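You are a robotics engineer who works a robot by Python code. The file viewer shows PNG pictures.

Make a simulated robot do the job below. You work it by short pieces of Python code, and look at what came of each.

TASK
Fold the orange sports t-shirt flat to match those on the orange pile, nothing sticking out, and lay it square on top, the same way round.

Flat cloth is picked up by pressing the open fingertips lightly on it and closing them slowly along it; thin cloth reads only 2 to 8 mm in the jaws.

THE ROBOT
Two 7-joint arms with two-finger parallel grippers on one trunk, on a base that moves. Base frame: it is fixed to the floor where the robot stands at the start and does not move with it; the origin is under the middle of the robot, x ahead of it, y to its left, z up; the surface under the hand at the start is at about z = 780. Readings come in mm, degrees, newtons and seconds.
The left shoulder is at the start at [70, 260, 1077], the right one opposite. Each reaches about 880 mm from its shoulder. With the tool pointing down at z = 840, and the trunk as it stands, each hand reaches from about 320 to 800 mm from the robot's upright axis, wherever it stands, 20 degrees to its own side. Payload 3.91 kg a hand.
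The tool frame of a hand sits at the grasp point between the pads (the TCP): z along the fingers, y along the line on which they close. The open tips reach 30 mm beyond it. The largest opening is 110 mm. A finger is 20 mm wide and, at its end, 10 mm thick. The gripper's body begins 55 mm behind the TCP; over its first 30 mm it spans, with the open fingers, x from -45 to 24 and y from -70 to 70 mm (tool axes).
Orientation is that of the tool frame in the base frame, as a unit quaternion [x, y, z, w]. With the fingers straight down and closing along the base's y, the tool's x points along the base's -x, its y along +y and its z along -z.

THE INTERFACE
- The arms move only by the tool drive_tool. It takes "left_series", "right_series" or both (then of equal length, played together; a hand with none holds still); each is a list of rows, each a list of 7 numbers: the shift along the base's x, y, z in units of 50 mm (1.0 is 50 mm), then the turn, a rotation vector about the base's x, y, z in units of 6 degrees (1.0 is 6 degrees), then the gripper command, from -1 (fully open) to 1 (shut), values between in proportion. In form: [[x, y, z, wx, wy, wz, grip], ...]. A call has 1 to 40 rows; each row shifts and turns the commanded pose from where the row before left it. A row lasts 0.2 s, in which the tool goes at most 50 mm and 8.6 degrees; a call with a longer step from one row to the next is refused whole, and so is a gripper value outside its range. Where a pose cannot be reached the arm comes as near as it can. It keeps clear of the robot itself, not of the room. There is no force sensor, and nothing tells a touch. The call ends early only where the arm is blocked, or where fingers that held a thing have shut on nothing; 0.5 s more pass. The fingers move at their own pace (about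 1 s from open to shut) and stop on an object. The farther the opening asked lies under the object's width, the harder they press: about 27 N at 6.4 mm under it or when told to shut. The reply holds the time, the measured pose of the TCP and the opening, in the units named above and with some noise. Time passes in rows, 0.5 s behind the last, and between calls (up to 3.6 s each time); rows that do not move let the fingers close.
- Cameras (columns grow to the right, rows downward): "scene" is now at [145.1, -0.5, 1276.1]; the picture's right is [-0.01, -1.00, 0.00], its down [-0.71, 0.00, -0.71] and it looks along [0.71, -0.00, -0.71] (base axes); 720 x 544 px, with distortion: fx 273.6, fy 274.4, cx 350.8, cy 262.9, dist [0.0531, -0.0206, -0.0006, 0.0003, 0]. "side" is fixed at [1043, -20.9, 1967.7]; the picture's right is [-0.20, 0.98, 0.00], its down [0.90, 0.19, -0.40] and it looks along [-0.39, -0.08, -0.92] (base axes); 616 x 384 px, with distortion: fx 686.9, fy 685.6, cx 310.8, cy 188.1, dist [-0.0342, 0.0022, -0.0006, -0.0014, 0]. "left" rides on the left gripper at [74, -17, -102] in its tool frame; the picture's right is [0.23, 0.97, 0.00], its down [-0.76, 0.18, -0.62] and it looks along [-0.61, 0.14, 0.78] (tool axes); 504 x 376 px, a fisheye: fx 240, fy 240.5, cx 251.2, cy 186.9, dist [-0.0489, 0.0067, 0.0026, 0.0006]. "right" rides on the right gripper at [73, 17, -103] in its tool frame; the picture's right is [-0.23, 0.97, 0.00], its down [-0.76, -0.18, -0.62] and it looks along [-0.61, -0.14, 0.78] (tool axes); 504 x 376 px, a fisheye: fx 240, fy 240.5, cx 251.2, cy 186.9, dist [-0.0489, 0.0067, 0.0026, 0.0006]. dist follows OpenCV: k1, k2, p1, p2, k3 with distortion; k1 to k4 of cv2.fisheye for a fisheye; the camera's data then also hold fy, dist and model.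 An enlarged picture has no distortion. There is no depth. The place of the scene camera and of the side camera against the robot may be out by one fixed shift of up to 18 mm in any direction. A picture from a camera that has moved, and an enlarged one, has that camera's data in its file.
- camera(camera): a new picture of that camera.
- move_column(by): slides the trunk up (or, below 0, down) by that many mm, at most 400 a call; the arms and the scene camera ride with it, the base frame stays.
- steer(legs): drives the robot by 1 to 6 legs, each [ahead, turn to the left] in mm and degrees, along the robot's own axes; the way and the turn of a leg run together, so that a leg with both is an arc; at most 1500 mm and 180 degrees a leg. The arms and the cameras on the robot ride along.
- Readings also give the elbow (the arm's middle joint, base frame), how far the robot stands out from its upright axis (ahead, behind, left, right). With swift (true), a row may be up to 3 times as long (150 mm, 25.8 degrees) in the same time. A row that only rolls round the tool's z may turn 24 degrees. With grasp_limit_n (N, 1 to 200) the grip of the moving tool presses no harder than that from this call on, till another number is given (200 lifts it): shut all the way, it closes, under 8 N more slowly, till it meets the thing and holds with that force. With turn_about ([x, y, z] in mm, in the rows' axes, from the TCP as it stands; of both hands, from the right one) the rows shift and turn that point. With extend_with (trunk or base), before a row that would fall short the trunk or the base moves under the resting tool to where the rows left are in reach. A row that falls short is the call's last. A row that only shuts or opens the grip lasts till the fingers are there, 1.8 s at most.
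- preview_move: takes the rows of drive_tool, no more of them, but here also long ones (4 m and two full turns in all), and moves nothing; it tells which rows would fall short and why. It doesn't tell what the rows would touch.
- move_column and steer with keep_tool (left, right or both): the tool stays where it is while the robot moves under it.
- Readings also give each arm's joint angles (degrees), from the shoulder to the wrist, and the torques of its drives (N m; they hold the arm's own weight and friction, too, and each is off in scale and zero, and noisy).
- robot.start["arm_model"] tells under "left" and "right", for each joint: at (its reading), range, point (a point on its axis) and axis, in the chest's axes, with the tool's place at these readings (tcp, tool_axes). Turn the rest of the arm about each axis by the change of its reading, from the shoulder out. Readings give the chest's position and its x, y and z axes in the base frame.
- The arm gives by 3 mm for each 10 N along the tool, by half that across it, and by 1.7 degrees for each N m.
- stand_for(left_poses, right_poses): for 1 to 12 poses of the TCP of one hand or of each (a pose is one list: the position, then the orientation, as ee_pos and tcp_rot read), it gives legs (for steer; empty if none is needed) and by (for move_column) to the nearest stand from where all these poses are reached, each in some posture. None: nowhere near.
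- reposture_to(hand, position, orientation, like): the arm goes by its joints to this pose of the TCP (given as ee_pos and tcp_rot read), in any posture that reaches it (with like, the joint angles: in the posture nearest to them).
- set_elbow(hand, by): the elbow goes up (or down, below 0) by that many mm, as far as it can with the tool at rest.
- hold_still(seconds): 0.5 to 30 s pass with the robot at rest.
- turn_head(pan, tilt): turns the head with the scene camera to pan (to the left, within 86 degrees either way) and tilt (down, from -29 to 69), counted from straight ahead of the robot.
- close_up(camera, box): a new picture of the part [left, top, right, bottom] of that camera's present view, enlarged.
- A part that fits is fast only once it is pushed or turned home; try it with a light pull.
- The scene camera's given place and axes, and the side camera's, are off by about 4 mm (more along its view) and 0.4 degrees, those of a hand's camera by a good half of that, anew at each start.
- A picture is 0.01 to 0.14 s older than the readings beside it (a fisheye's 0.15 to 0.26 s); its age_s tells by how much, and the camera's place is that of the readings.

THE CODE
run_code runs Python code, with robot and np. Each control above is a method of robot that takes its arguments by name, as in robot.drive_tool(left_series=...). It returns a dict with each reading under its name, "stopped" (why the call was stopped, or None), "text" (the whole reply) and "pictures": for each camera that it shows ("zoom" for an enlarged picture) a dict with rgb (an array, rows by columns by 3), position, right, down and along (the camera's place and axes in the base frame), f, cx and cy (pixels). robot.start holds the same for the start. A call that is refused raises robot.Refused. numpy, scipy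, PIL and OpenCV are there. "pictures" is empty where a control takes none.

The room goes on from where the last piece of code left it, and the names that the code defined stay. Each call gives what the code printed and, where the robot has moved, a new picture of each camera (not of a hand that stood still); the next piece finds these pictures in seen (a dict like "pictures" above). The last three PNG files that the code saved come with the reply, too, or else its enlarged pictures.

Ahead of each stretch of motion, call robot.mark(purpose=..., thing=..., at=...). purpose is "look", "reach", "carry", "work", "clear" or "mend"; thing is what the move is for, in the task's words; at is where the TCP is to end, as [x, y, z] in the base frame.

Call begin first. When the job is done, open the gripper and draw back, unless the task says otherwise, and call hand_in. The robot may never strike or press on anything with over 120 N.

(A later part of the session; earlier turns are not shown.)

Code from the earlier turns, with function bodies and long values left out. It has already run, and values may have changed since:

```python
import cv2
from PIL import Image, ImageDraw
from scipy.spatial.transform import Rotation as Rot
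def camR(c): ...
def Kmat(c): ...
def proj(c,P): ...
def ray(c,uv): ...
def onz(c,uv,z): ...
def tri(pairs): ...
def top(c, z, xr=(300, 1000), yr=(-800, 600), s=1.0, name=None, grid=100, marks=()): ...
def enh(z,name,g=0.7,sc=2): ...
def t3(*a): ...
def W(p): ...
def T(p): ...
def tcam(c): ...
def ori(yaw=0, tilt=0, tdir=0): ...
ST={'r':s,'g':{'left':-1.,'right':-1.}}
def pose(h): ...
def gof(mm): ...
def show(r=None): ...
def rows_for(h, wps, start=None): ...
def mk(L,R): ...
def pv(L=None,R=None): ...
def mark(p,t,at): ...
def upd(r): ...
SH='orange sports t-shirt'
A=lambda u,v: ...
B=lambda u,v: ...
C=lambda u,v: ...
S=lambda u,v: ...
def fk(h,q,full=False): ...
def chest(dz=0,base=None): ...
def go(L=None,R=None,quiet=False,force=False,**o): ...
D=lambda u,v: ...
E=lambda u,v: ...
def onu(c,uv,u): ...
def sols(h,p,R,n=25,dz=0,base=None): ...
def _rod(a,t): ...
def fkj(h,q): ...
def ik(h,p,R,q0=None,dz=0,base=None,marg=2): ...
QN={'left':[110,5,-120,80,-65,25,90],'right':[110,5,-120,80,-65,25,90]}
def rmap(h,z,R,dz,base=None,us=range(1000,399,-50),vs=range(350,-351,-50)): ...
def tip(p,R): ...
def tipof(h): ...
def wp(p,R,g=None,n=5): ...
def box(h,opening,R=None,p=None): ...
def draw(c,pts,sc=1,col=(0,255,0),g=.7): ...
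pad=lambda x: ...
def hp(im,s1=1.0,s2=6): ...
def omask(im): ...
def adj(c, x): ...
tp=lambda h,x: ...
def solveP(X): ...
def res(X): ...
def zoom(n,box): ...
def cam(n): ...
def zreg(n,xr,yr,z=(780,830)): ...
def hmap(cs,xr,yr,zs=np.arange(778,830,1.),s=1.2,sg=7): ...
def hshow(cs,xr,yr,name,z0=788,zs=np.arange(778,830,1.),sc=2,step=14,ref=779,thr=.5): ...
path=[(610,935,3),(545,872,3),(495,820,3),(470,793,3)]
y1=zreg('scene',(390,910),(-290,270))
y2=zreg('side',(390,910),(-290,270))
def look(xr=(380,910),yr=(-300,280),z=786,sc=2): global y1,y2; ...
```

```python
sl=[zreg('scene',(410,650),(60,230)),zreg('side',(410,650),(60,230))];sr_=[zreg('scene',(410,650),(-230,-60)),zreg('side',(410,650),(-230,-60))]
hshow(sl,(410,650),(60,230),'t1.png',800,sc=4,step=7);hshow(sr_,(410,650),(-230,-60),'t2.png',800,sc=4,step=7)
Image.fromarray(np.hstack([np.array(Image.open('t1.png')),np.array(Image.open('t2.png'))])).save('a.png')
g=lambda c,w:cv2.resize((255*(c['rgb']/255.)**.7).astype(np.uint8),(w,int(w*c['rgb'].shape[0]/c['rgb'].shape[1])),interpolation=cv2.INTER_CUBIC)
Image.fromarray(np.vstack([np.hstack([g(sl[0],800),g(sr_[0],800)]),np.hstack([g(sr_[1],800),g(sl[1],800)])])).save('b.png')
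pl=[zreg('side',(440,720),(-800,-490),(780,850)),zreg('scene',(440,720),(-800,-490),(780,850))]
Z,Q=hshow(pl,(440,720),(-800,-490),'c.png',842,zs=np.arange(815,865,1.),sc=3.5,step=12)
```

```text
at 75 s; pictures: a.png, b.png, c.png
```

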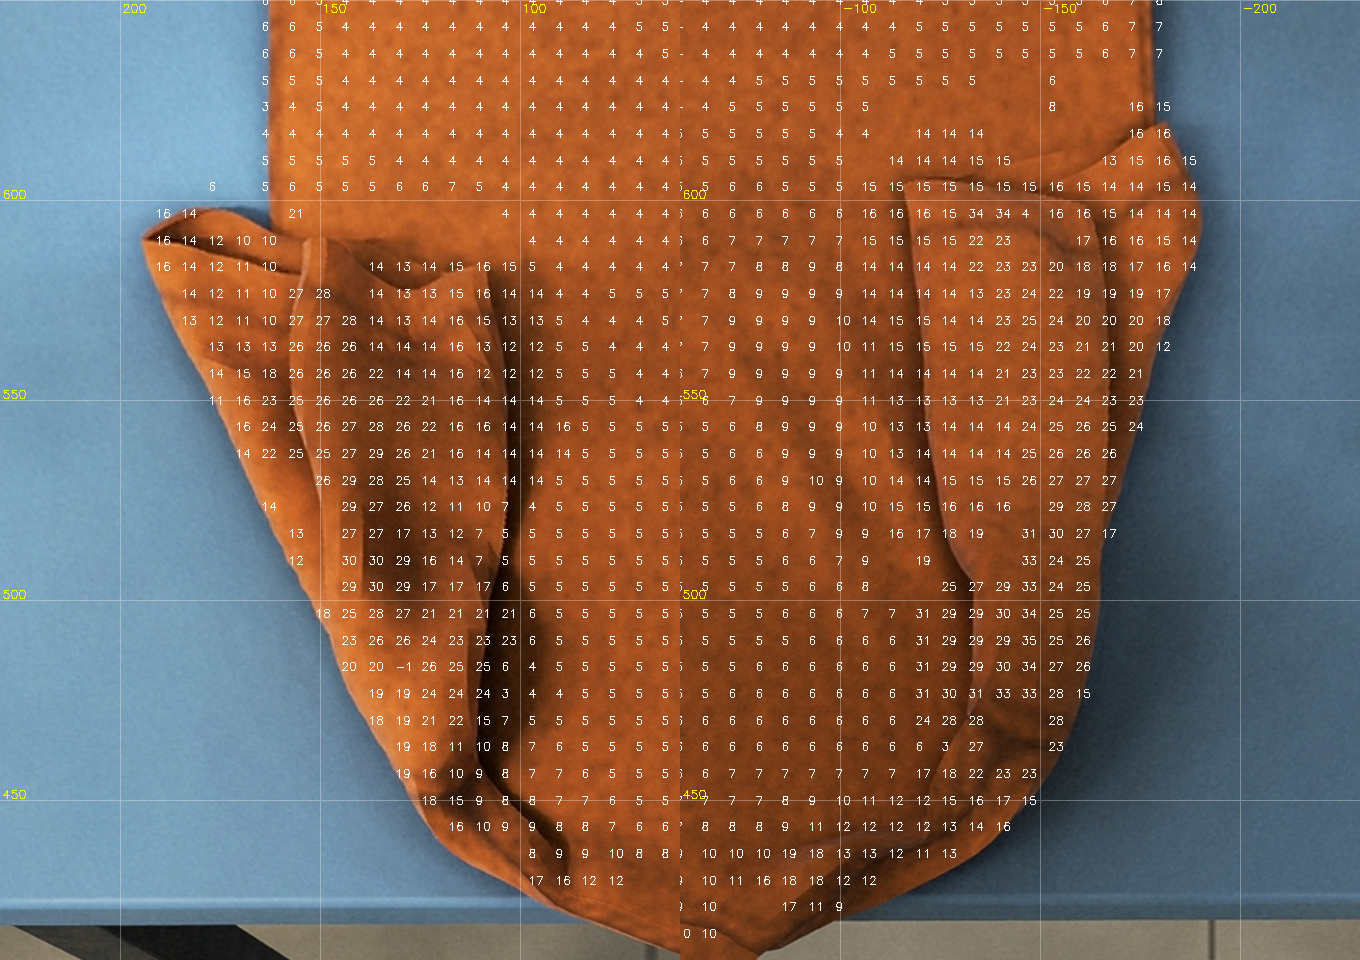

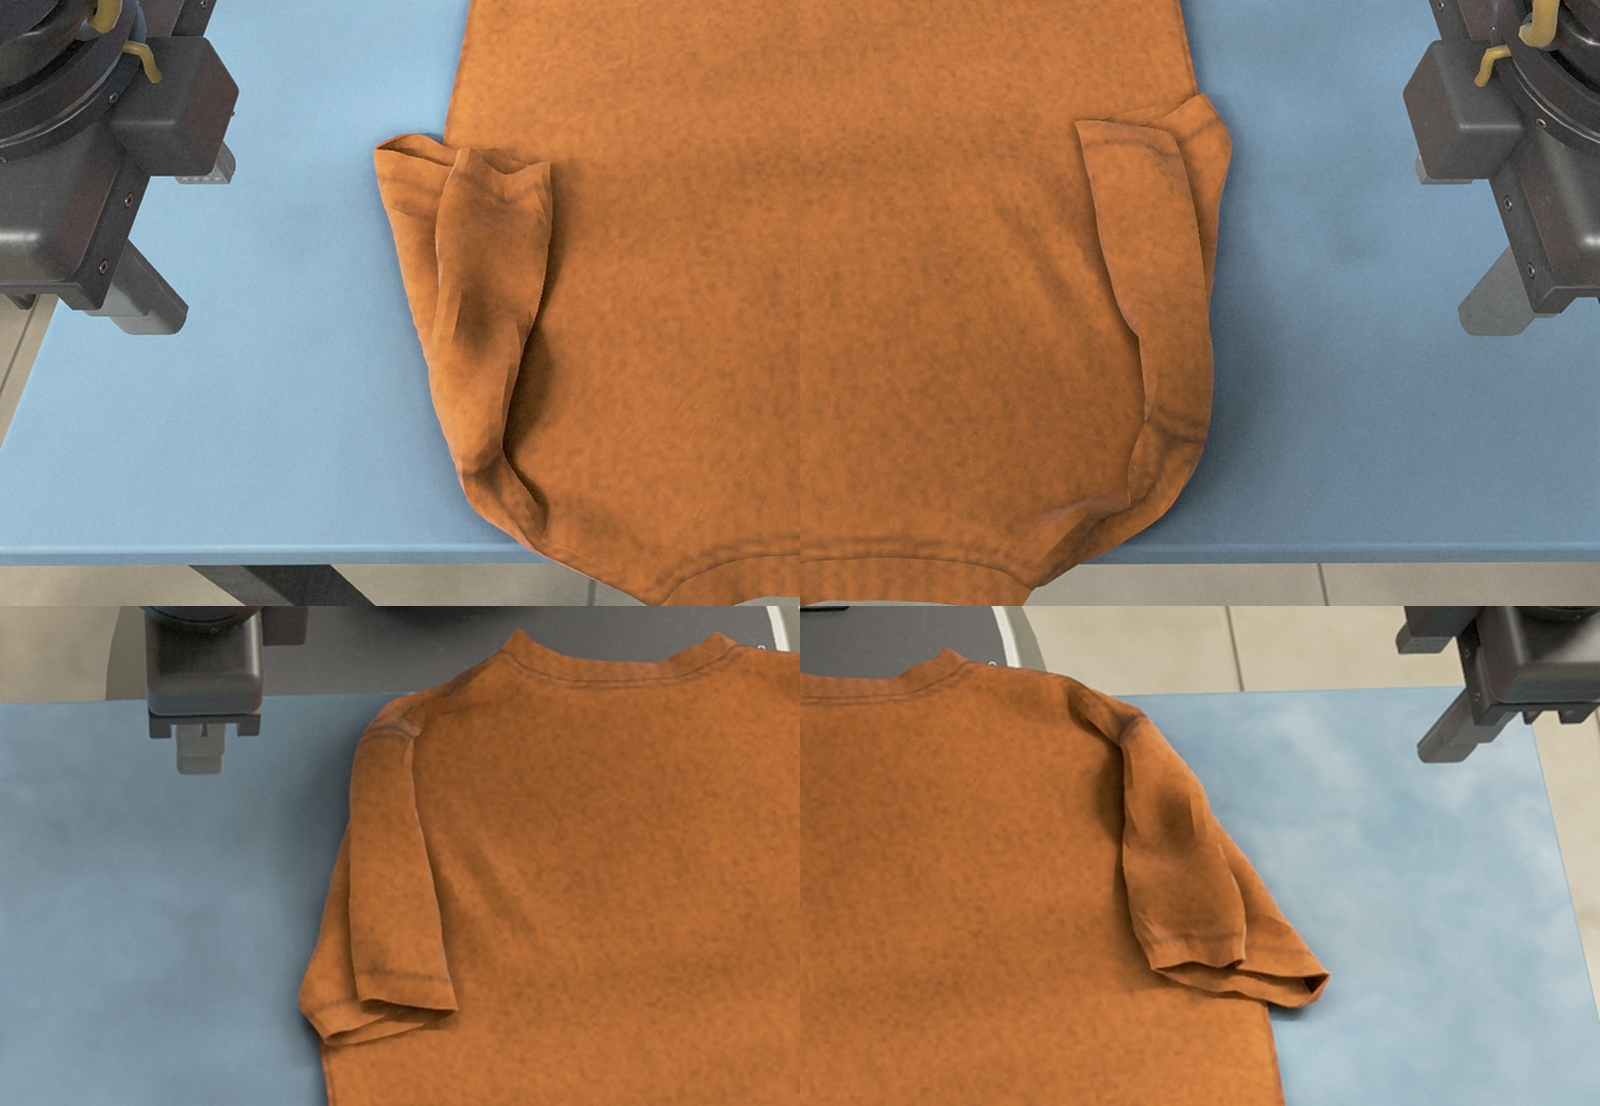

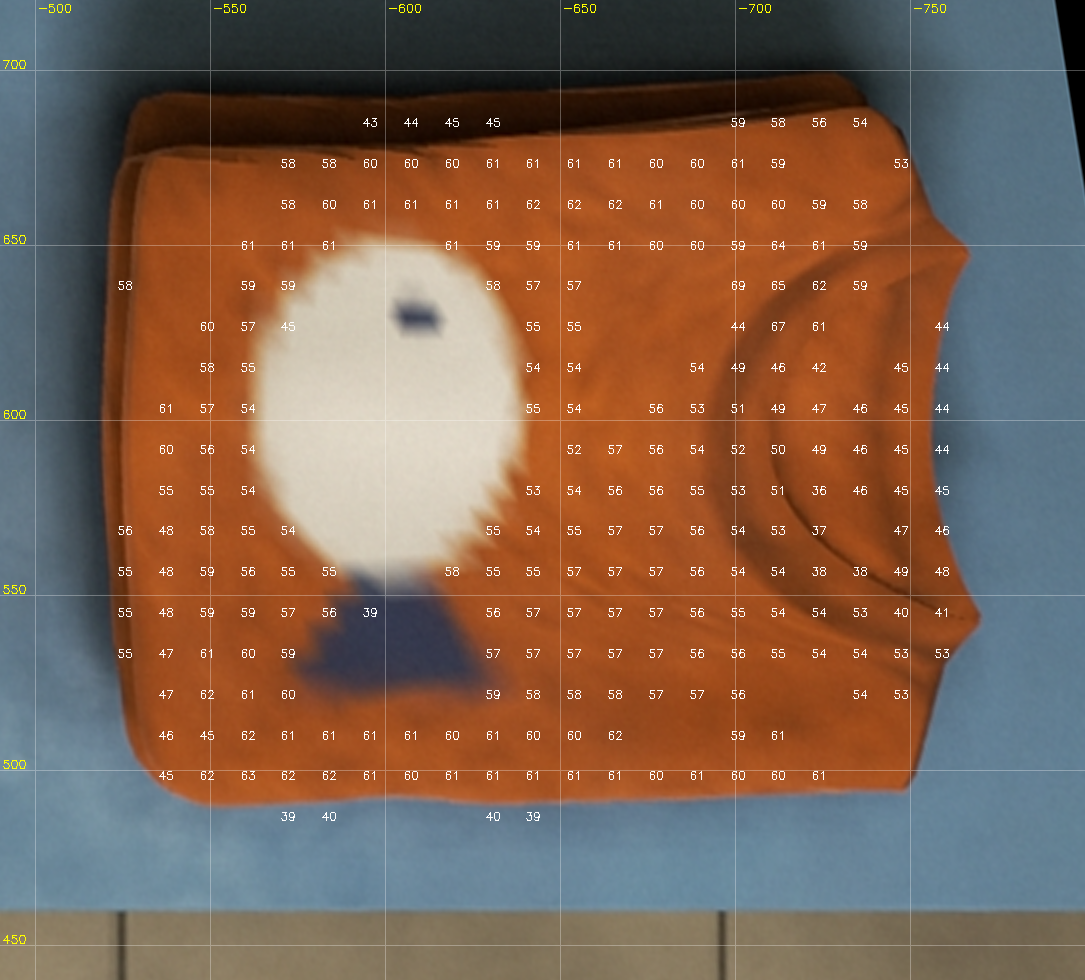

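```python
from scipy.spatial.transform import Slerp
def track(h,wps,base=None,dz=0,q0=None):
    q=np.array(QN[h] if q0 is None else q0,float);worst=0;qs=[];prev=None
    for p,R,g,n in wps:
        if prev is None: seq=[(p,R)]
        else:
            sl_=Slerp([0,1],Rot.concatenate([prev[1],R]));seq=[(prev[0]+(p-prev[0])*t,sl_(t)) for t in (.5,1)]
        for pp,RR_ in seq:
            q,e=ik(h,pp,RR_,q,dz,base,marg=3);worst=max(worst,e);qs.append(q)
        prev=(p,R)
    return worst,np.array(qs)
def segd(a,b):
    t=np.linspace(0,1,6)[:,None];A=np.concatenate([a[i]+(a[i+1]-a[i])*t for i in range(len(a)-1)]);B=np.concatenate([b[i]+(b[i+1]-b[i])*t for i in range(len(b)-1)])
    return np.linalg.norm(A[:,None]-B[None],axis=2).min()
def chain(h,q):
    p,_,_,P=fkj(h,q);return np.r_[P[2:],[p]]
hemR=[wp([860,-162,781],ori(-180)),wp([860,-120,850],ori(-180)),wp([860,-55,797],ori(-180,25,-90)),wp([860,-10,800],ori(-180,25,-90))]
cufR=[wp([588,-152,796],ori(0)),wp([545,-115,925],ori(25)),wp([530,-20,880],ori(45)),wp([530,30,800],ori(52))]
for dz in (0,-70):
  for u0 in (170,200,230,260):
    out=[]
    for hd in (-10,-20,-30,-40,-50):
        a,qa=track('left',hemR,(u0,-15,hd),dz,[110,5,-120,80,-65,25,10]);b,qb=track('right',cufR,(u0,-15,hd),dz)
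        out.append('%d:%3.0f/%3.0f d%3.0f'%(hd,a,b,min(segd(chain('left',x),chain('right',y)) for x,y in zip(qa,qb))))
    print(dz,u0,'  '.join(out))
```

```text
0 170 -10: 48/  6 d130  -20: 20/ 27 d123  -30:  0/ 61 d180  -40:  0/ 93 d243  -50:  0/123 d301
0 200 -10: 34/ 20 d143  -20:  2/ 27 d132  -30:  0/ 57 d209  -40:  0/ 87 d243  -50:  0/113 d292
0 230 -10: 22/ 34 d156  -20:  0/ 28 d173  -30:  0/ 56 d226  -40:  0/ 82 d244  -50:  0/106 d285
0 260 -10: 12/ 48 d163  -20:  0/ 31 d192  -30:  0/ 56 d230  -40:  0/ 79 d257  -50:  0/100 d280
-70 170 -10: 38/ 21 d134  -20: 10/ 29 d140  -30:  0/ 66 d193  -40:  0/102 d248  -50:  0/136 d293
-70 200 -10: 25/ 35 d144  -20:  0/ 30 d155  -30:  0/ 63 d219  -40:  0/ 97 d250  -50:  0/128 d288
-70 230 -10: 15/ 49 d154  -20:  0/ 32 d180  -30:  0/ 62 d228  -40:  0/ 93 d251  -50:  0/121 d285
-70 260 -10:  5/ 62 d157  -20:  0/ 41 d191  -30:  0/ 63 d228  -40:  0/ 91 d257  -50:  0/116 d281
at 75 s; pictures: none, as the robot has not moved
```

```python
hemR=[wp([860,-162,781],ori(180)),wp([860,-120,850],ori(180)),wp([860,-55,797],ori(180,25,-90)),wp([860,-10,800],ori(180,10,-90))]
cufR=[wp([588,-152,796],ori(-180)),wp([545,-115,925],ori(-155)),wp([530,-20,880],ori(-135)),wp([530,30,800],ori(-128))]
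for dz in (0,-70):
  for u0 in (200,230,260,290):
    out=[]
    for hd in (10,5,0,-5,-10):
        a,qa=track('left',cufR,(u0,-15,hd),dz,[110,5,-120,80,-65,25,10]);b,qb=track('right',hemR,(u0,-15,hd),dz,[110,5,-120,80,-65,25,-10])
        out.append('%d:%3.0f/%3.0f d%3.0f'%(hd,a,b,min(segd(chain('left',x),chain('right',y)) for x,y in zip(qa,qb))))
    print(dz,u0,'  '.join(out))
print(track('left',cufR,(260,-15,0),0,[110,5,-120,80,-65,25,10]));print(track('right',hemR,(260,-15,0),0,[110,5,-120,80,-65,25,-10]))
print(ST['r']['stands out'])
```

```text
0 200 10: 43/ 22 d 98  5: 24/ 35 d101  0:  5/ 56 d 89  -5:  0/ 81 d 70  -10:  0/108 d 56
0 230 10: 43/  5 d101  5: 25/ 22 d119  0:  8/ 46 d112  -5:  0/ 40 d122  -10:  0/ 99 d 93
0 260 10: 44/  0 d136  5: 28/ 12 d132  0: 11/ 29 d144  -5:  0/ 48 d128  -10:  0/ 67 d139
0 290 10: 47/  0 d164  5: 32/  0 d145  0: 17/ 19 d158  -5:  2/ 39 d150  -10:  0/ 58 d152
-70 200 10: 45/ 12 d103  5: 25/ 28 d113  0:  5/ 50 d 93  -5:  0/ 76 d102  -10:  0/104 d 55
-70 230 10: 46/  0 d124  5: 27/ 16 d132  0:  8/ 41 d129  -5:  0/ 68 d133  -10:  0/ 96 d111
-70 260 10: 48/  0 d159  5: 30/  4 d142  0: 13/ 24 d159  -5:  2/ 44 d138  -10: 10/ 64 d146
-70 290 10: 52/  0 d180  5: 36/  0 d167  0: 20/ 15 d156  -5: 10/ 35 d166  -10: 23/ 55 d162
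(11.470136739460168, array([[  74.9,  -20. , -100.8,   87.8,  -81. ,  -14. ,   17.7],
       [  86. ,  -20. ,  -99.3,  101.1,  -81. ,   -5.3,   43.4],
       [  96.4,  -20. ,  -94.2,  111.5,  -81. ,    3.2,   66.5],
       [  93.7,  -16. ,  -97.3,  120.9,  -81. ,   -1.1,   81.6],
       [  90.7,  -11.4, -100.8,  129.5,  -81. ,   -6.4,   95.3],
       [  85.6,   -8.4, -106.7,  130. ,  -80.4,  -13.6,   96.4],
       [  80.3,   -4.7, -112. ,  129.1,  -79.4,  -20.8,   95.7]]))
(29.14505716643483, array([[  91.4,    6.7, -130.6,   68.9,  -51.9,   14.8,  -23.1],
       [  94.8,    5.3, -128.7,   70.9,  -54.6,   16.3,  -20.8],
       [  98.1,    3.6, -126.9,   71.9,  -57.2,   18.5,  -18.9],
       [  93.4,  -13.2, -135.2,   54.3,  -64.9,   24.1,  -19.9],
       [  82.6,  -20. , -122.3,   36.2,  -81. ,    5.6,  -31.9],
       [  81.3,  -20. , -114.6,   31.6,  -81. ,    3. ,  -36.3],
       [  84.3,  -20. , -122.8,   35.8,  -72.7,   15.7,  -30.3]]))
[460.0, 280.0, 520.0, 510.0]
at 75 s; pictures: none, as the robot has not moved
```

```python
hemR=[wp([860,-162,781],ori(-180)),wp([860,-115,850],ori(-180,10,-90)),wp([860,-55,797],ori(-180,25,-90)),wp([860,-10,800],ori(-180,15,-90))]
for tl in (15,25):
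 cufR=[wp([588,-152,796],ori(0)),wp([545,-115,920],ori(25,5,90)),wp([530,-20,880],ori(45,tl*.7,90)),wp([530,30,805],ori(52,tl,80))]
 for dz in (0,60):
  for u0 in (170,200,230):
    out=[]
    for hd in (-22,-26,-30,-34,-38):
        a,qa=track('left',hemR,(u0,-15,hd),dz,[110,5,-120,80,-65,25,10]);b,qb=track('right',cufR,(u0,-15,hd),dz)
        out.append('%d:%3.0f/%3.0f d%3.0f'%(hd,a,b,min(segd(chain('left',x),chain('right',y)) for x,y in zip(qa,qb))))
    print(tl,dz,u0,'  '.join(out))
```

```text
15 0 170 -22: 32/  0 d117  -26:  0/  0 d146  -30:  0/ 15 d180  -34:  0/ 29 d199  -38:  0/ 44 d226
15 0 200 -22:  0/  0 d157  -26:  0/  0 d187  -30:  0/ 10 d209  -34:  0/ 23 d224  -38:  0/ 36 d230
15 0 230 -22:  0/  7 d185  -26:  0/  0 d207  -30:  0/  9 d226  -34:  0/ 20 d239  -38:  0/ 31 d246
15 60 170 -22: 26/  0 d126  -26: 13/  0 d144  -30:  0/ 10 d152  -34:  0/ 27 d181  -38:  0/ 42 d220
15 60 200 -22: 39/  0 d127  -26:  0/  0 d163  -30:  0/  3 d193  -34:  0/ 15 d215  -38:  0/ 28 d221
15 60 230 -22:  0/  0 d170  -26:  0/  0 d198  -30:  0/  0 d216  -34:  0/ 11 d231  -38:  0/ 22 d239
25 0 170 -22: 32/  0 d117  -26:  0/  0 d146  -30:  0/  0 d180  -34:  0/  0 d199  -38:  0/ 19 d226
25 0 200 -22:  0/  0 d157  -26:  0/  0 d187  -30:  0/  0 d209  -34:  0/  0 d224  -38:  0/  9 d230
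25 0 230 -22:  0/  7 d185  -26:  0/  0 d207  -30:  0/  0 d226  -34:  0/  0 d239  -38:  0/  4 d246
25 60 170 -22: 26/  0 d126  -26: 13/  0 d144  -30:  0/  0 d152  -34:  0/  0 d181  -38:  0/ 15 d220
25 60 200 -22: 39/  0 d127  -26:  0/  0 d163  -30:  0/  0 d193  -34:  0/  0 d215  -38:  0/  5 d221
25 60 230 -22:  0/  0 d170  -26:  0/  0 d198  -30:  0/  0 d216  -34:  0/  0 d231  -38:  0/  0 d239
at 75 s; pictures: none, as the robot has not moved
```

```python
mark('reach',SH,[590,-155,880])
upd(robot.steer(legs=[[78,0],[0,-28]]))
r=go([wp([858,-162,845],ori(-180),gof(48),10)],[wp([586,-155,850],ori(0),gof(40),10)])
```

```text
left [648.4  29.1 940. ] z [-0.0, -0.0, -1.0] y [0.89, -0.46, -0.0] open 44.8 q [110.0, 32.3, -123.2, 139.7, -62.6, -4.9, 100.8]
right [ 436.6 -379.5  939.6] z [-0.0, -0.0, -1.0] y [-0.89, 0.46, -0.0] open 44.8 q [108.8, 30.7, -121.5, 140.4, -64.1, -5.6, 104.2]
t 78.5 base [215.5 -15.1] -27.0 chest z 1217.5 stopped None
left [ 857.1 -162.3  874.6] z [-0.0, 0.0, -1.0] y [-0.0, -1.0, -0.0] open 47.6 q [95.0, 6.4, -126.6, 61.0, -60.0, 21.2, -4.5]
right [ 585.1 -155.2  879.2] z [0.0, -0.0, -1.0] y [-0.0, 1.0, -0.0] open 42.0 q [90.7, -8.3, -107.2, 101.3, -72.9, -2.8, 172.1]
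t 81.1 base [215.5 -15.1] -27.0 chest z 1220.8 stopped None
at 81 s; pictures: scene, right, left, side
```

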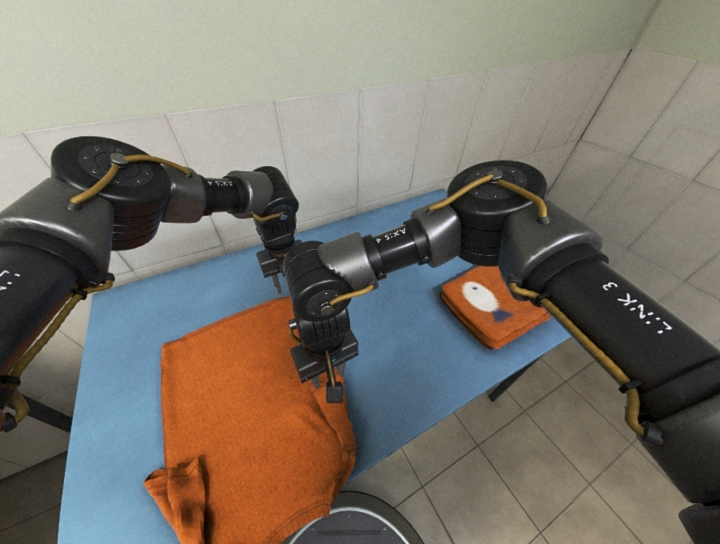

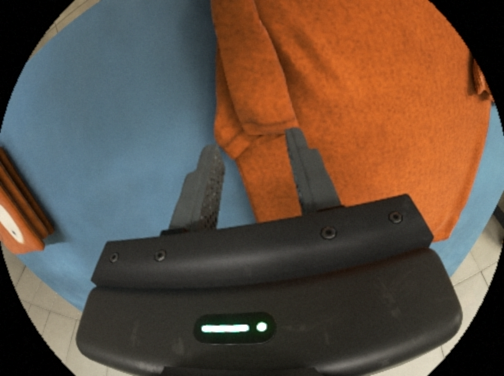

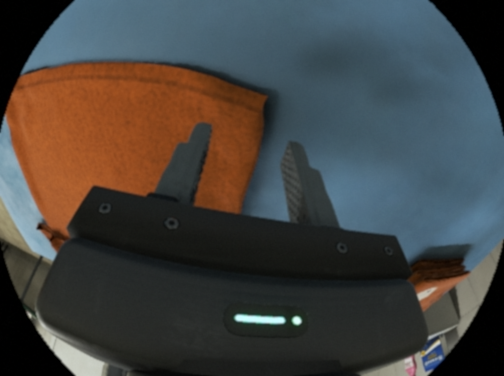

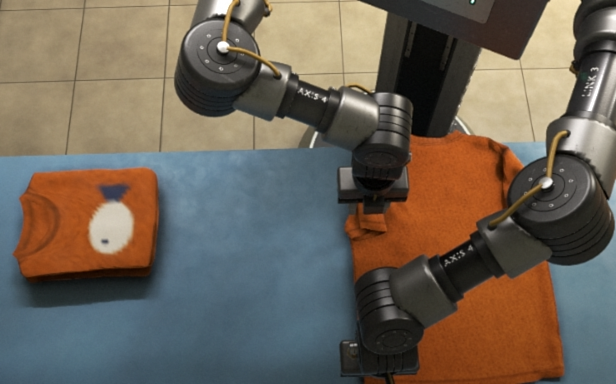

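```python
hr=zreg('right',(540,635),(-205,-100),(785,810));hl=zreg('left',(810,900),(-205,-110),(779,795))
enh(hr,'a.png',.7,2)
hshow([hr,sr_[0],sr_[1]],(530,640),(-210,-100),'t1.png',799,sc=6,step=5)
top(hl,786,(800,910),(-210,-100),6,'t2.png',50)
Image.fromarray(np.hstack([np.array(Image.open('t1.png')),np.array(Image.open('t2.png'))])).save('b.png')
top(sr_[0],799,(530,640),(-210,-100),6,'t1.png',50);top(sr_[1],799,(530,640),(-210,-100),6,'t2.png',50)
Image.fromarray(np.hstack([np.array(Image.open('t1.png')),np.array(Image.open('t2.png'))])).save('c.png')
```

```text
at 81 s; pictures: t1.png, t2.png, c.png
```

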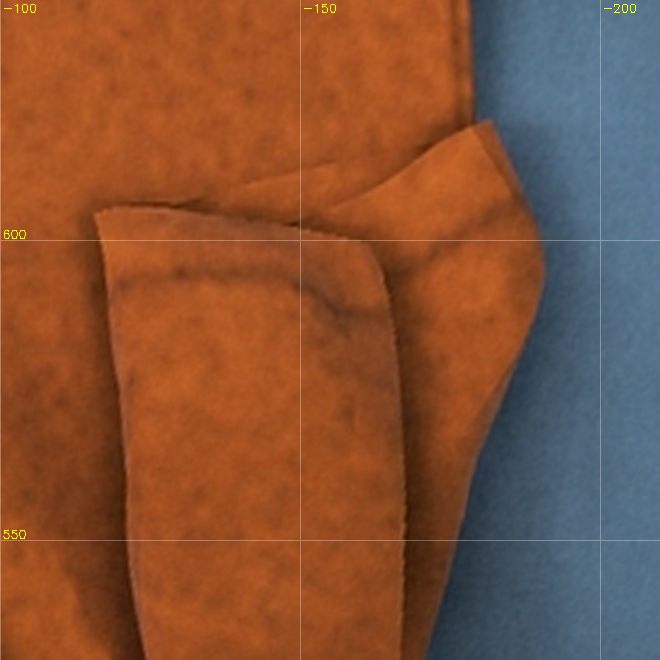

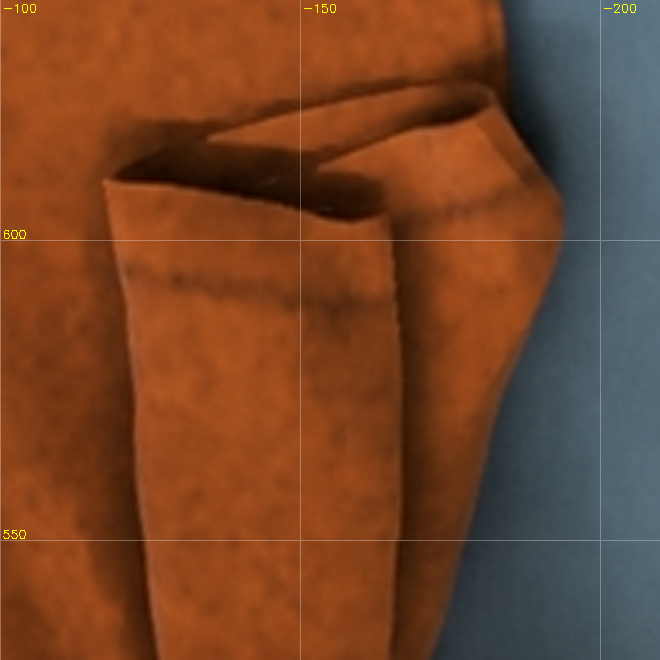

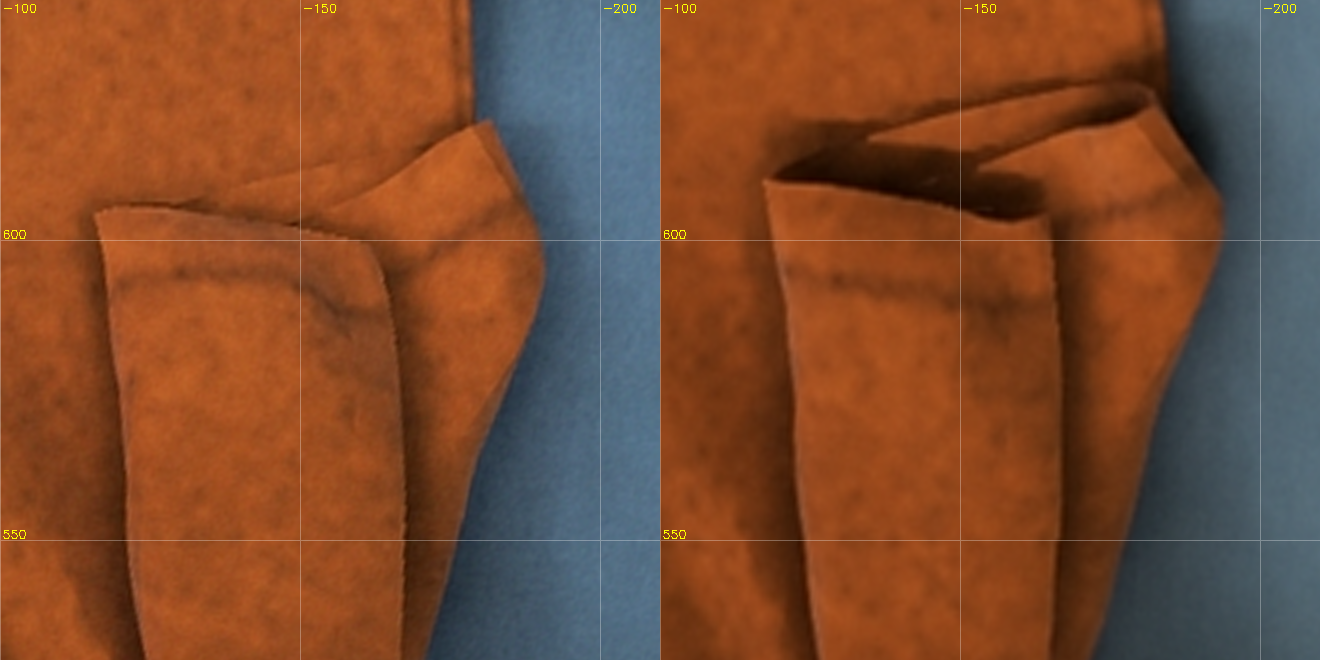

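View /workdir/runs/start0/b.png

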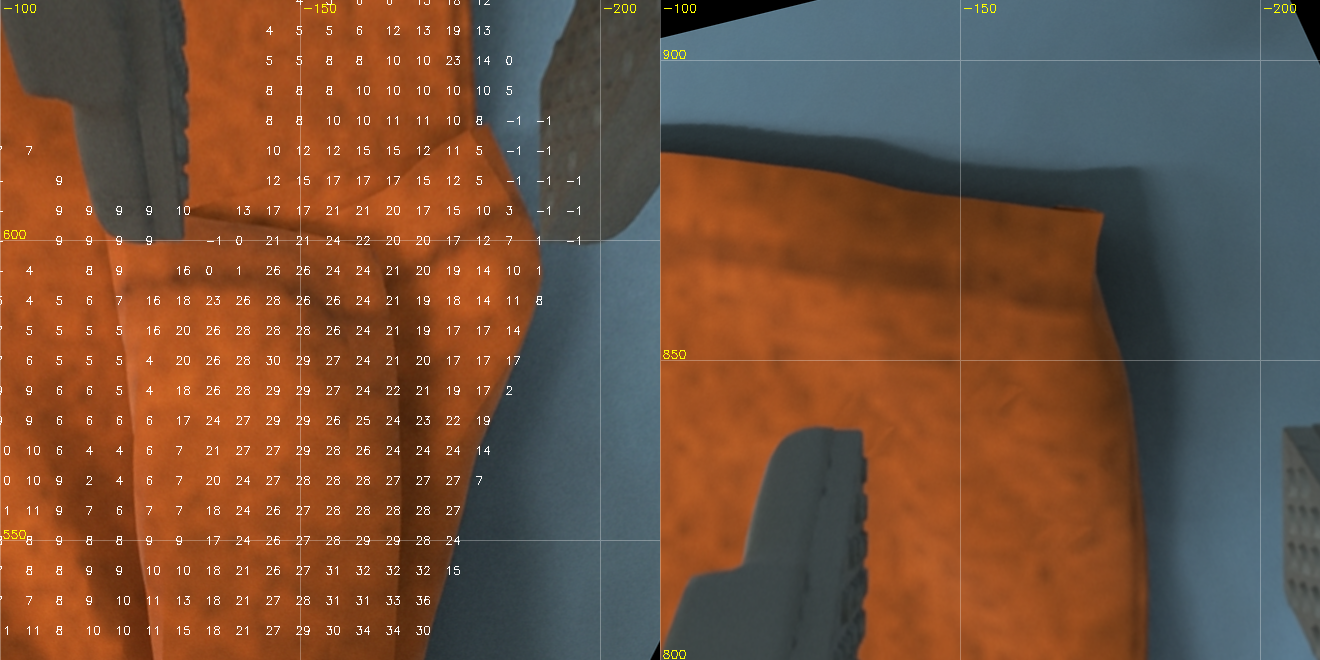

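View /workdir/runs/start0/a.png

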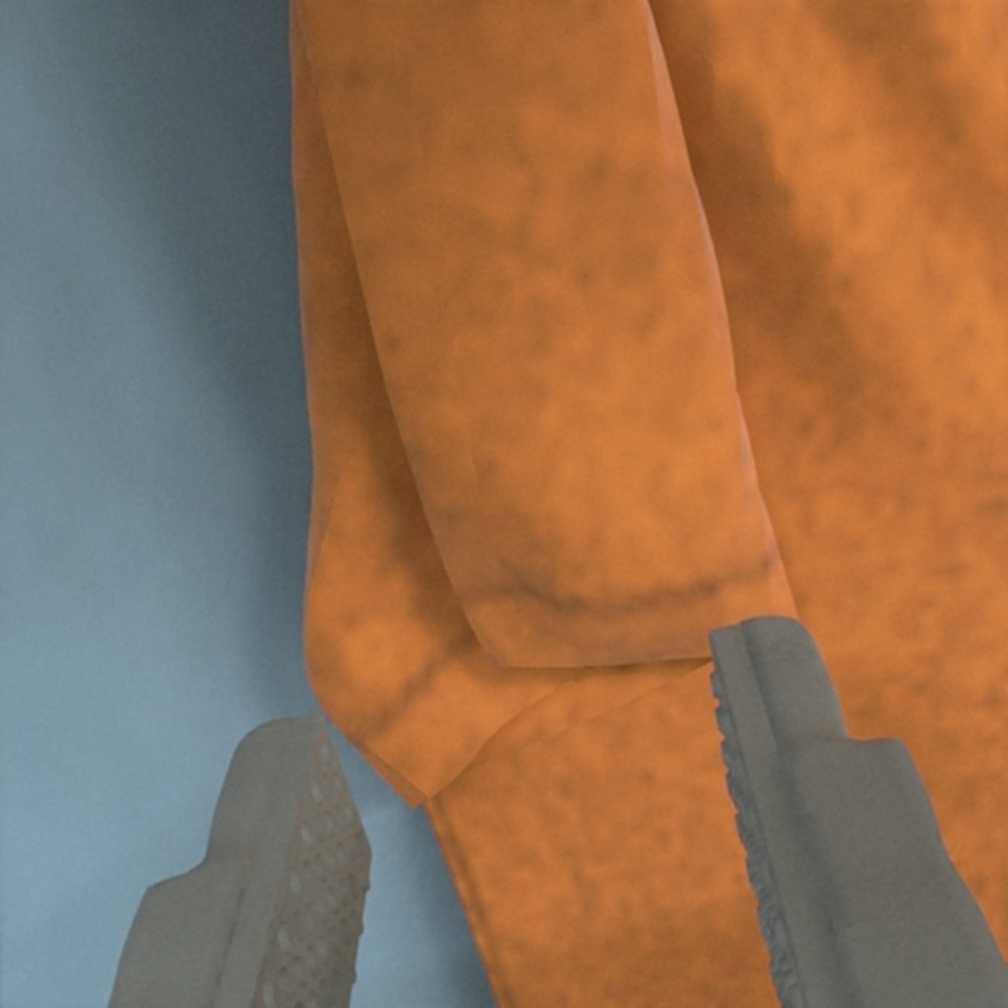

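```python
mark('reach',SH,[590,-152,825])
r=go([wp([860,-159,800],ori(-180),gof(46),3),wp([860,-159,781],ori(-180),None,3),(None,None,None,1),(None,None,1,8),(None,None,1,1)],
     [wp([590,-152,815],ori(8),gof(36),3),wp([590,-152,794.5],ori(8),None,3),(None,None,None,1),(None,None,1,8),(None,None,1,1)])
mark('work',SH,[560,-130,900])
r=go([wp([860,-145,815],ori(-180),None,4)],[wp([575,-140,855],ori(15),None,4)])
```

```text
left [ 860.3 -158.4  813.3] z [0.01, -0.0, -1.0] y [0.0, -1.0, 0.0] open 3.6 q [87.4, 5.6, -125.1, 54.2, -58.7, 17.2, -8.5]
right [ 589.9 -152.2  824.7] z [0.0, -0.0, -1.0] y [-0.14, 0.99, -0.0] open 2.0 q [85.6, -9.9, -112.1, 95.3, -69.1, -6.4, 159.9]
t 86.6 base [215.5 -15.1] -27.0 chest z 1217.4 stopped None
left [ 860.2 -145.4  843. ] z [-0.0, -0.01, -1.0] y [-0.01, -1.0, 0.01] open 3.6 q [91.6, 9.6, -122.8, 61.5, -61.1, 16.6, -7.6]
right [ 575.7 -139.9  885.4] z [-0.0, 0.0, -1.0] y [-0.25, 0.97, 0.0] open 2.0 q [93.3, -10.2, -106.8, 103.9, -72.3, -1.0, 161.8]
t 88.2 base [215.5 -15.1] -27.0 chest z 1212.0 stopped None
at 88 s; pictures: scene, right, left, side
```

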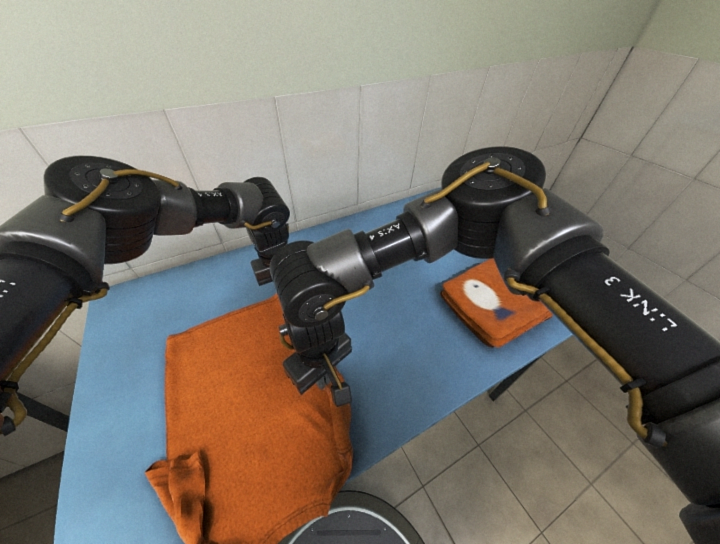

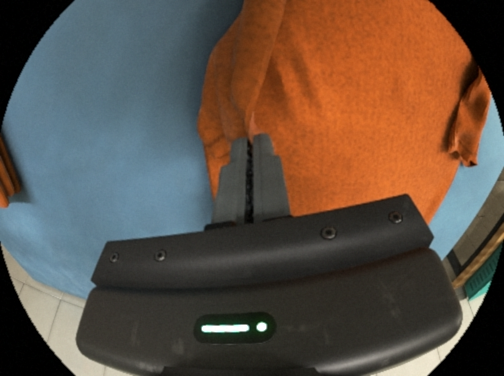

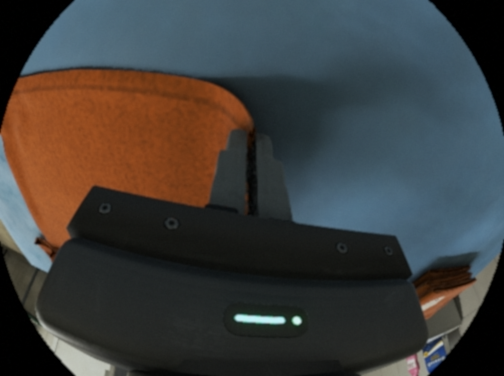

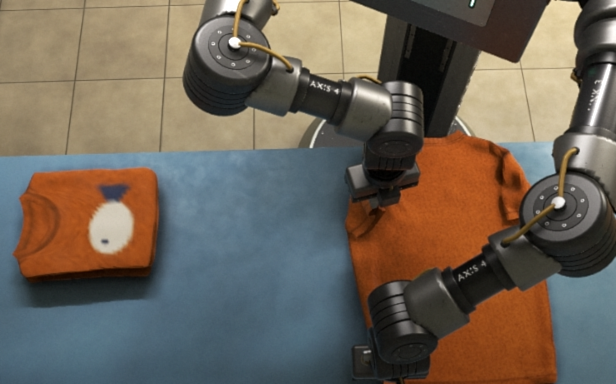

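```python
def hcat(cs,name,w=760,g=.65):
    ims=[cv2.resize((255*(c['rgb']/255.)**g).astype(np.uint8),(w,int(w*c['rgb'].shape[0]/c['rgb'].shape[1])),interpolation=cv2.INTER_CUBIC) for c in cs]
    H=max(i.shape[0] for i in ims);Image.fromarray(np.hstack([np.pad(i,((0,H-i.shape[0]),(0,0),(0,0))) for i in ims])).save(name)
hcat([zoom('right',[160,0,360,220]),zoom('left',[170,50,330,210])],'a.png')
hcat([zoom('side',[330,130,450,260]),zoom('scene',[270,370,390,510])],'b.png')
```

```text
at 88 s; pictures: a.png, b.png
```

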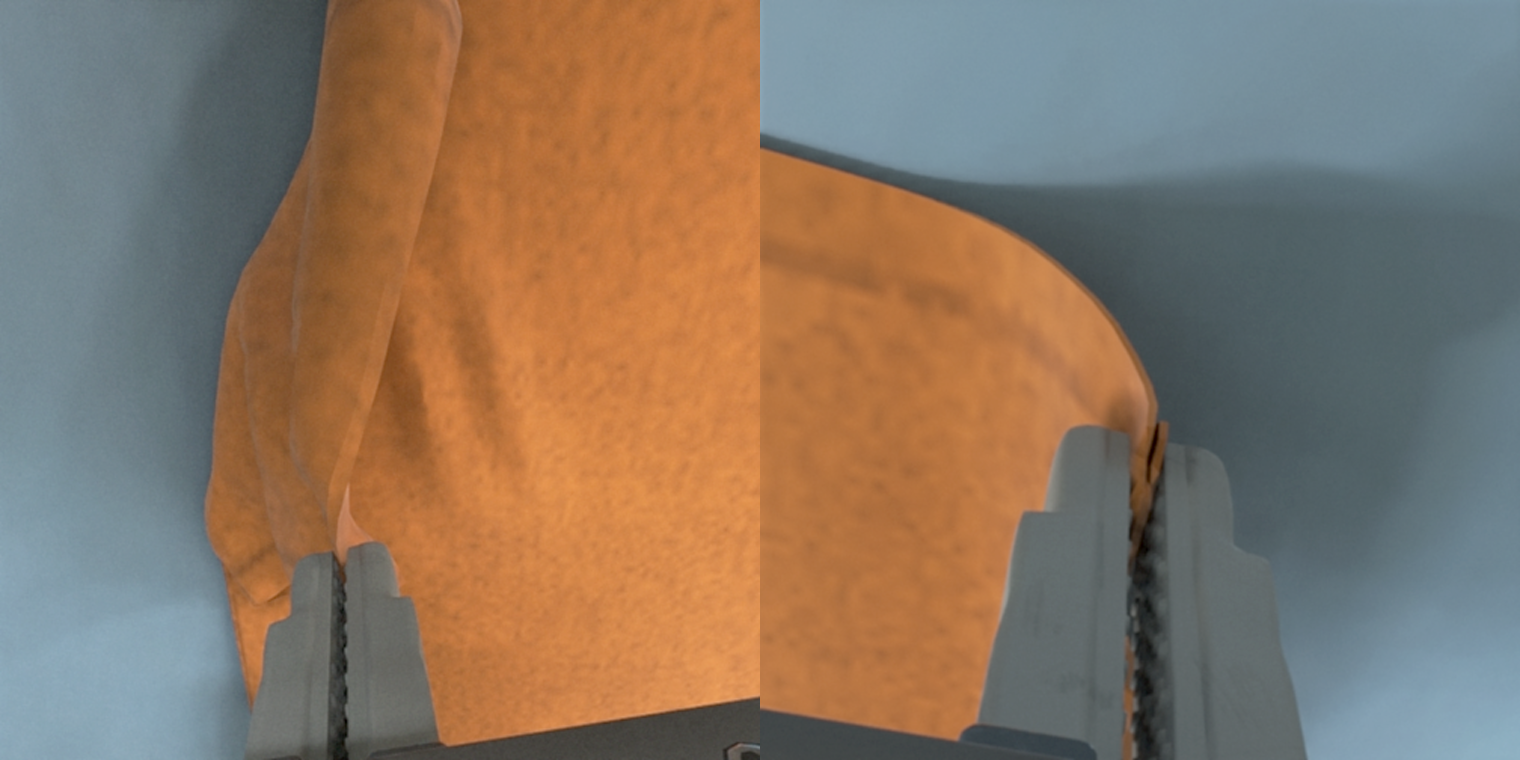

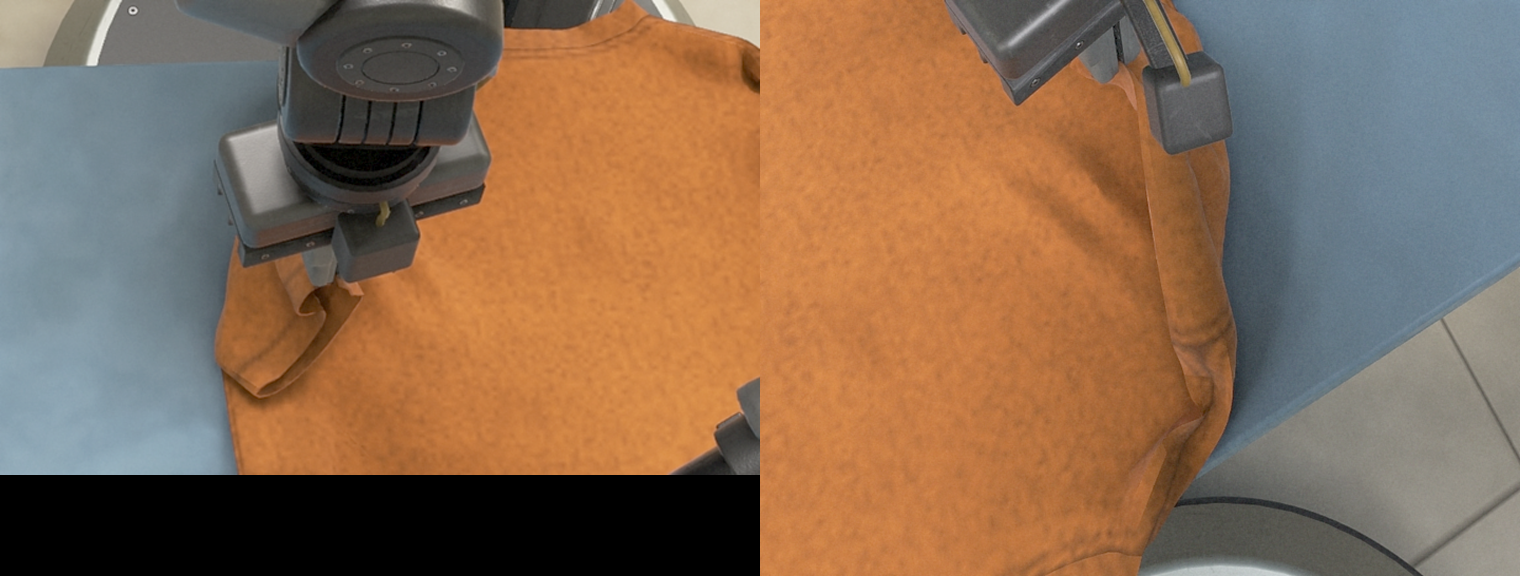

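```python
mark('work',SH,[545,15,835])
r=go([wp([860,-118,836],ori(-180,3,-90),None,3),wp([860,-92,836],ori(-180,10,-90),None,3),wp([860,-70,820],ori(-180,20,-90),None,3),wp([860,-58,799],ori(-180,25,-90),None,3)],
     [wp([550,-108,905],ori(28,3,90),None,3),wp([545,-52,895],ori(40,8,90),None,3),wp([545,-5,855],ori(48,13,85),None,3),wp([545,16,808],ori(50,16,80),None,3)])
look((380,910),(-220,220))
```

```text
left [860.1 -45.  826.5] z [-0.0, -0.42, -0.91] y [0.0, -0.91, 0.42] open 3.6 q [86.2, 41.7, -115.0, 88.4, -38.6, 4.9, -15.5]
right [543.5   8.2 836.8] z [0.05, 0.27, -0.96] y [-0.77, 0.63, 0.13] open 2.0 q [84.5, -21.5, -110.8, 99.6, -56.6, -11.7, 131.1]
t 91.5 base [215.5 -15.1] -27.0 chest z 1211.6 stopped None
at 92 s; pictures: scene, right, left, side, a.png, b.png
```

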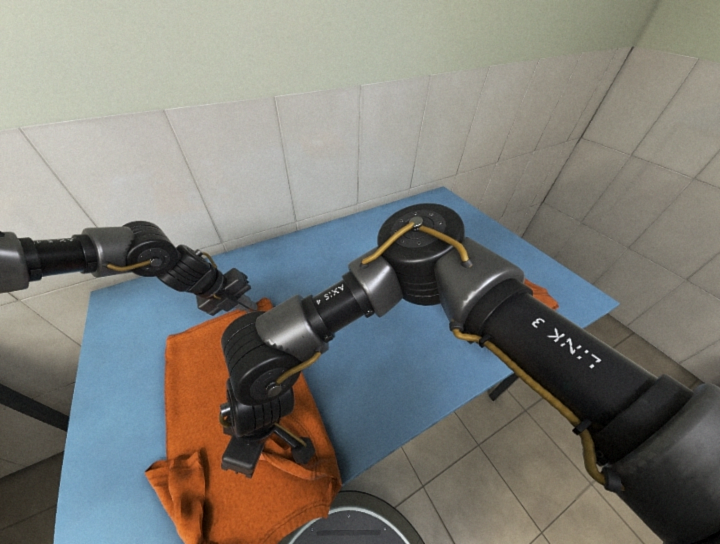

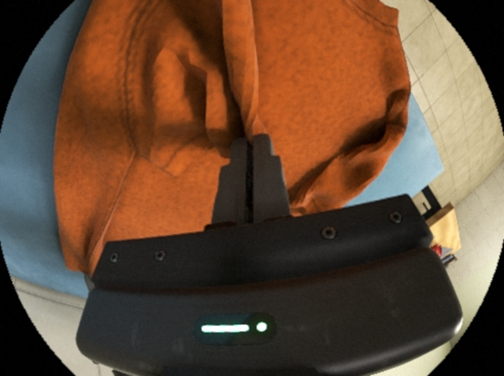

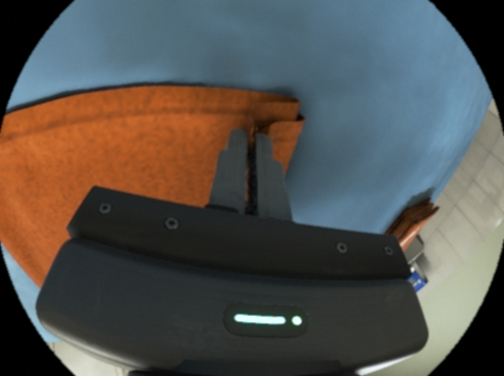

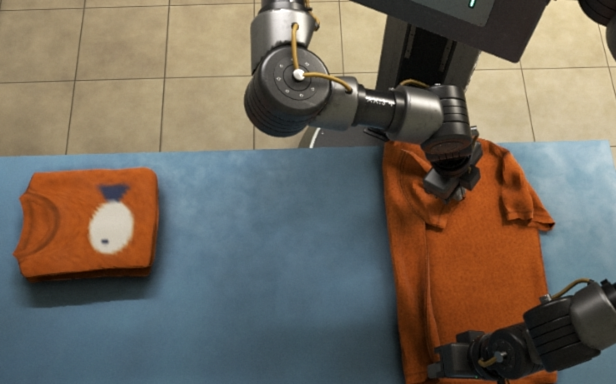

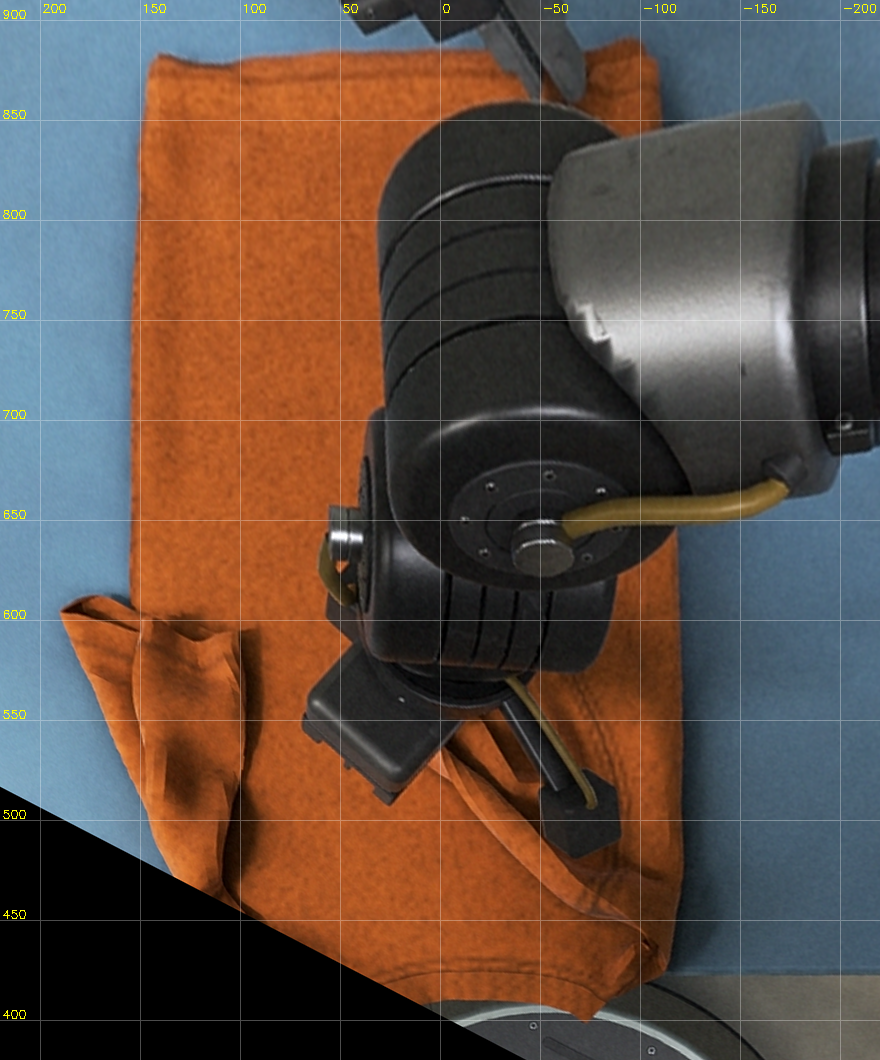

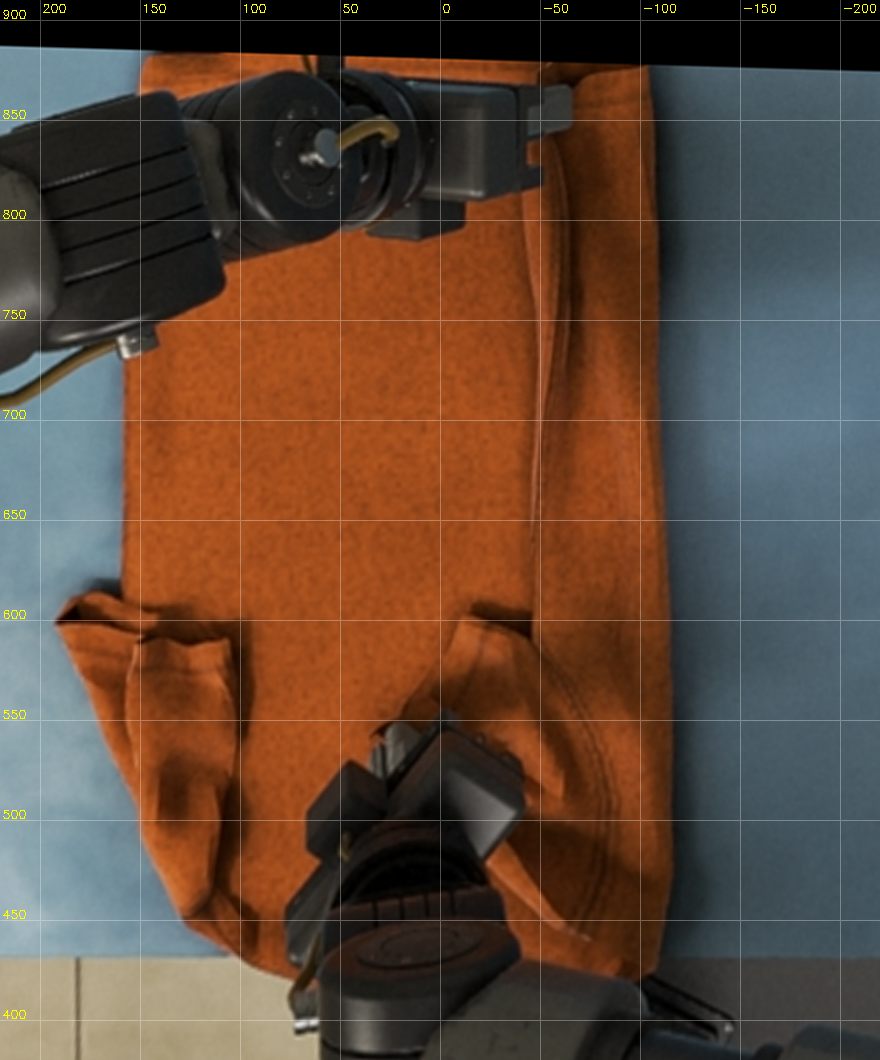

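```python
mark('clear',SH,[560,-60,950])
r=go([wp([860,-56,799],ori(-180,25,-90),gof(24),3),wp([860,-25,802],ori(-180,25,-90),None,3),wp([855,0,850],ori(-180,15,-90),None,2),wp([800,110,920],ori(-165),gof(40),4)],
     [wp([545,18,809],ori(50,16,80),gof(26),3),wp([540,24,825],ori(52,16,80),None,3),wp([545,5,875],ori(60,10,80),None,2),wp([580,-110,930],ori(90),gof(46),4)])
look((380,910),(-220,220))
```

```text
left [799.4 110.7 950.7] z [0.01, -0.01, -1.0] y [0.26, -0.97, 0.01] open 40.0 q [110.1, 52.8, -120.0, 115.2, -72.3, 4.6, 11.9]
right [ 580.6 -109.6  960.7] z [-0.01, -0.0, -1.0] y [-1.0, -0.01, 0.01] open 46.2 q [106.7, -14.4, -105.0, 104.5, -67.5, 11.3, 91.4]
t 94.4 base [215.5 -15.1] -27.0 chest z 1212.9 stopped None
at 94 s; pictures: scene, right, left, side, a.png, b.png
```

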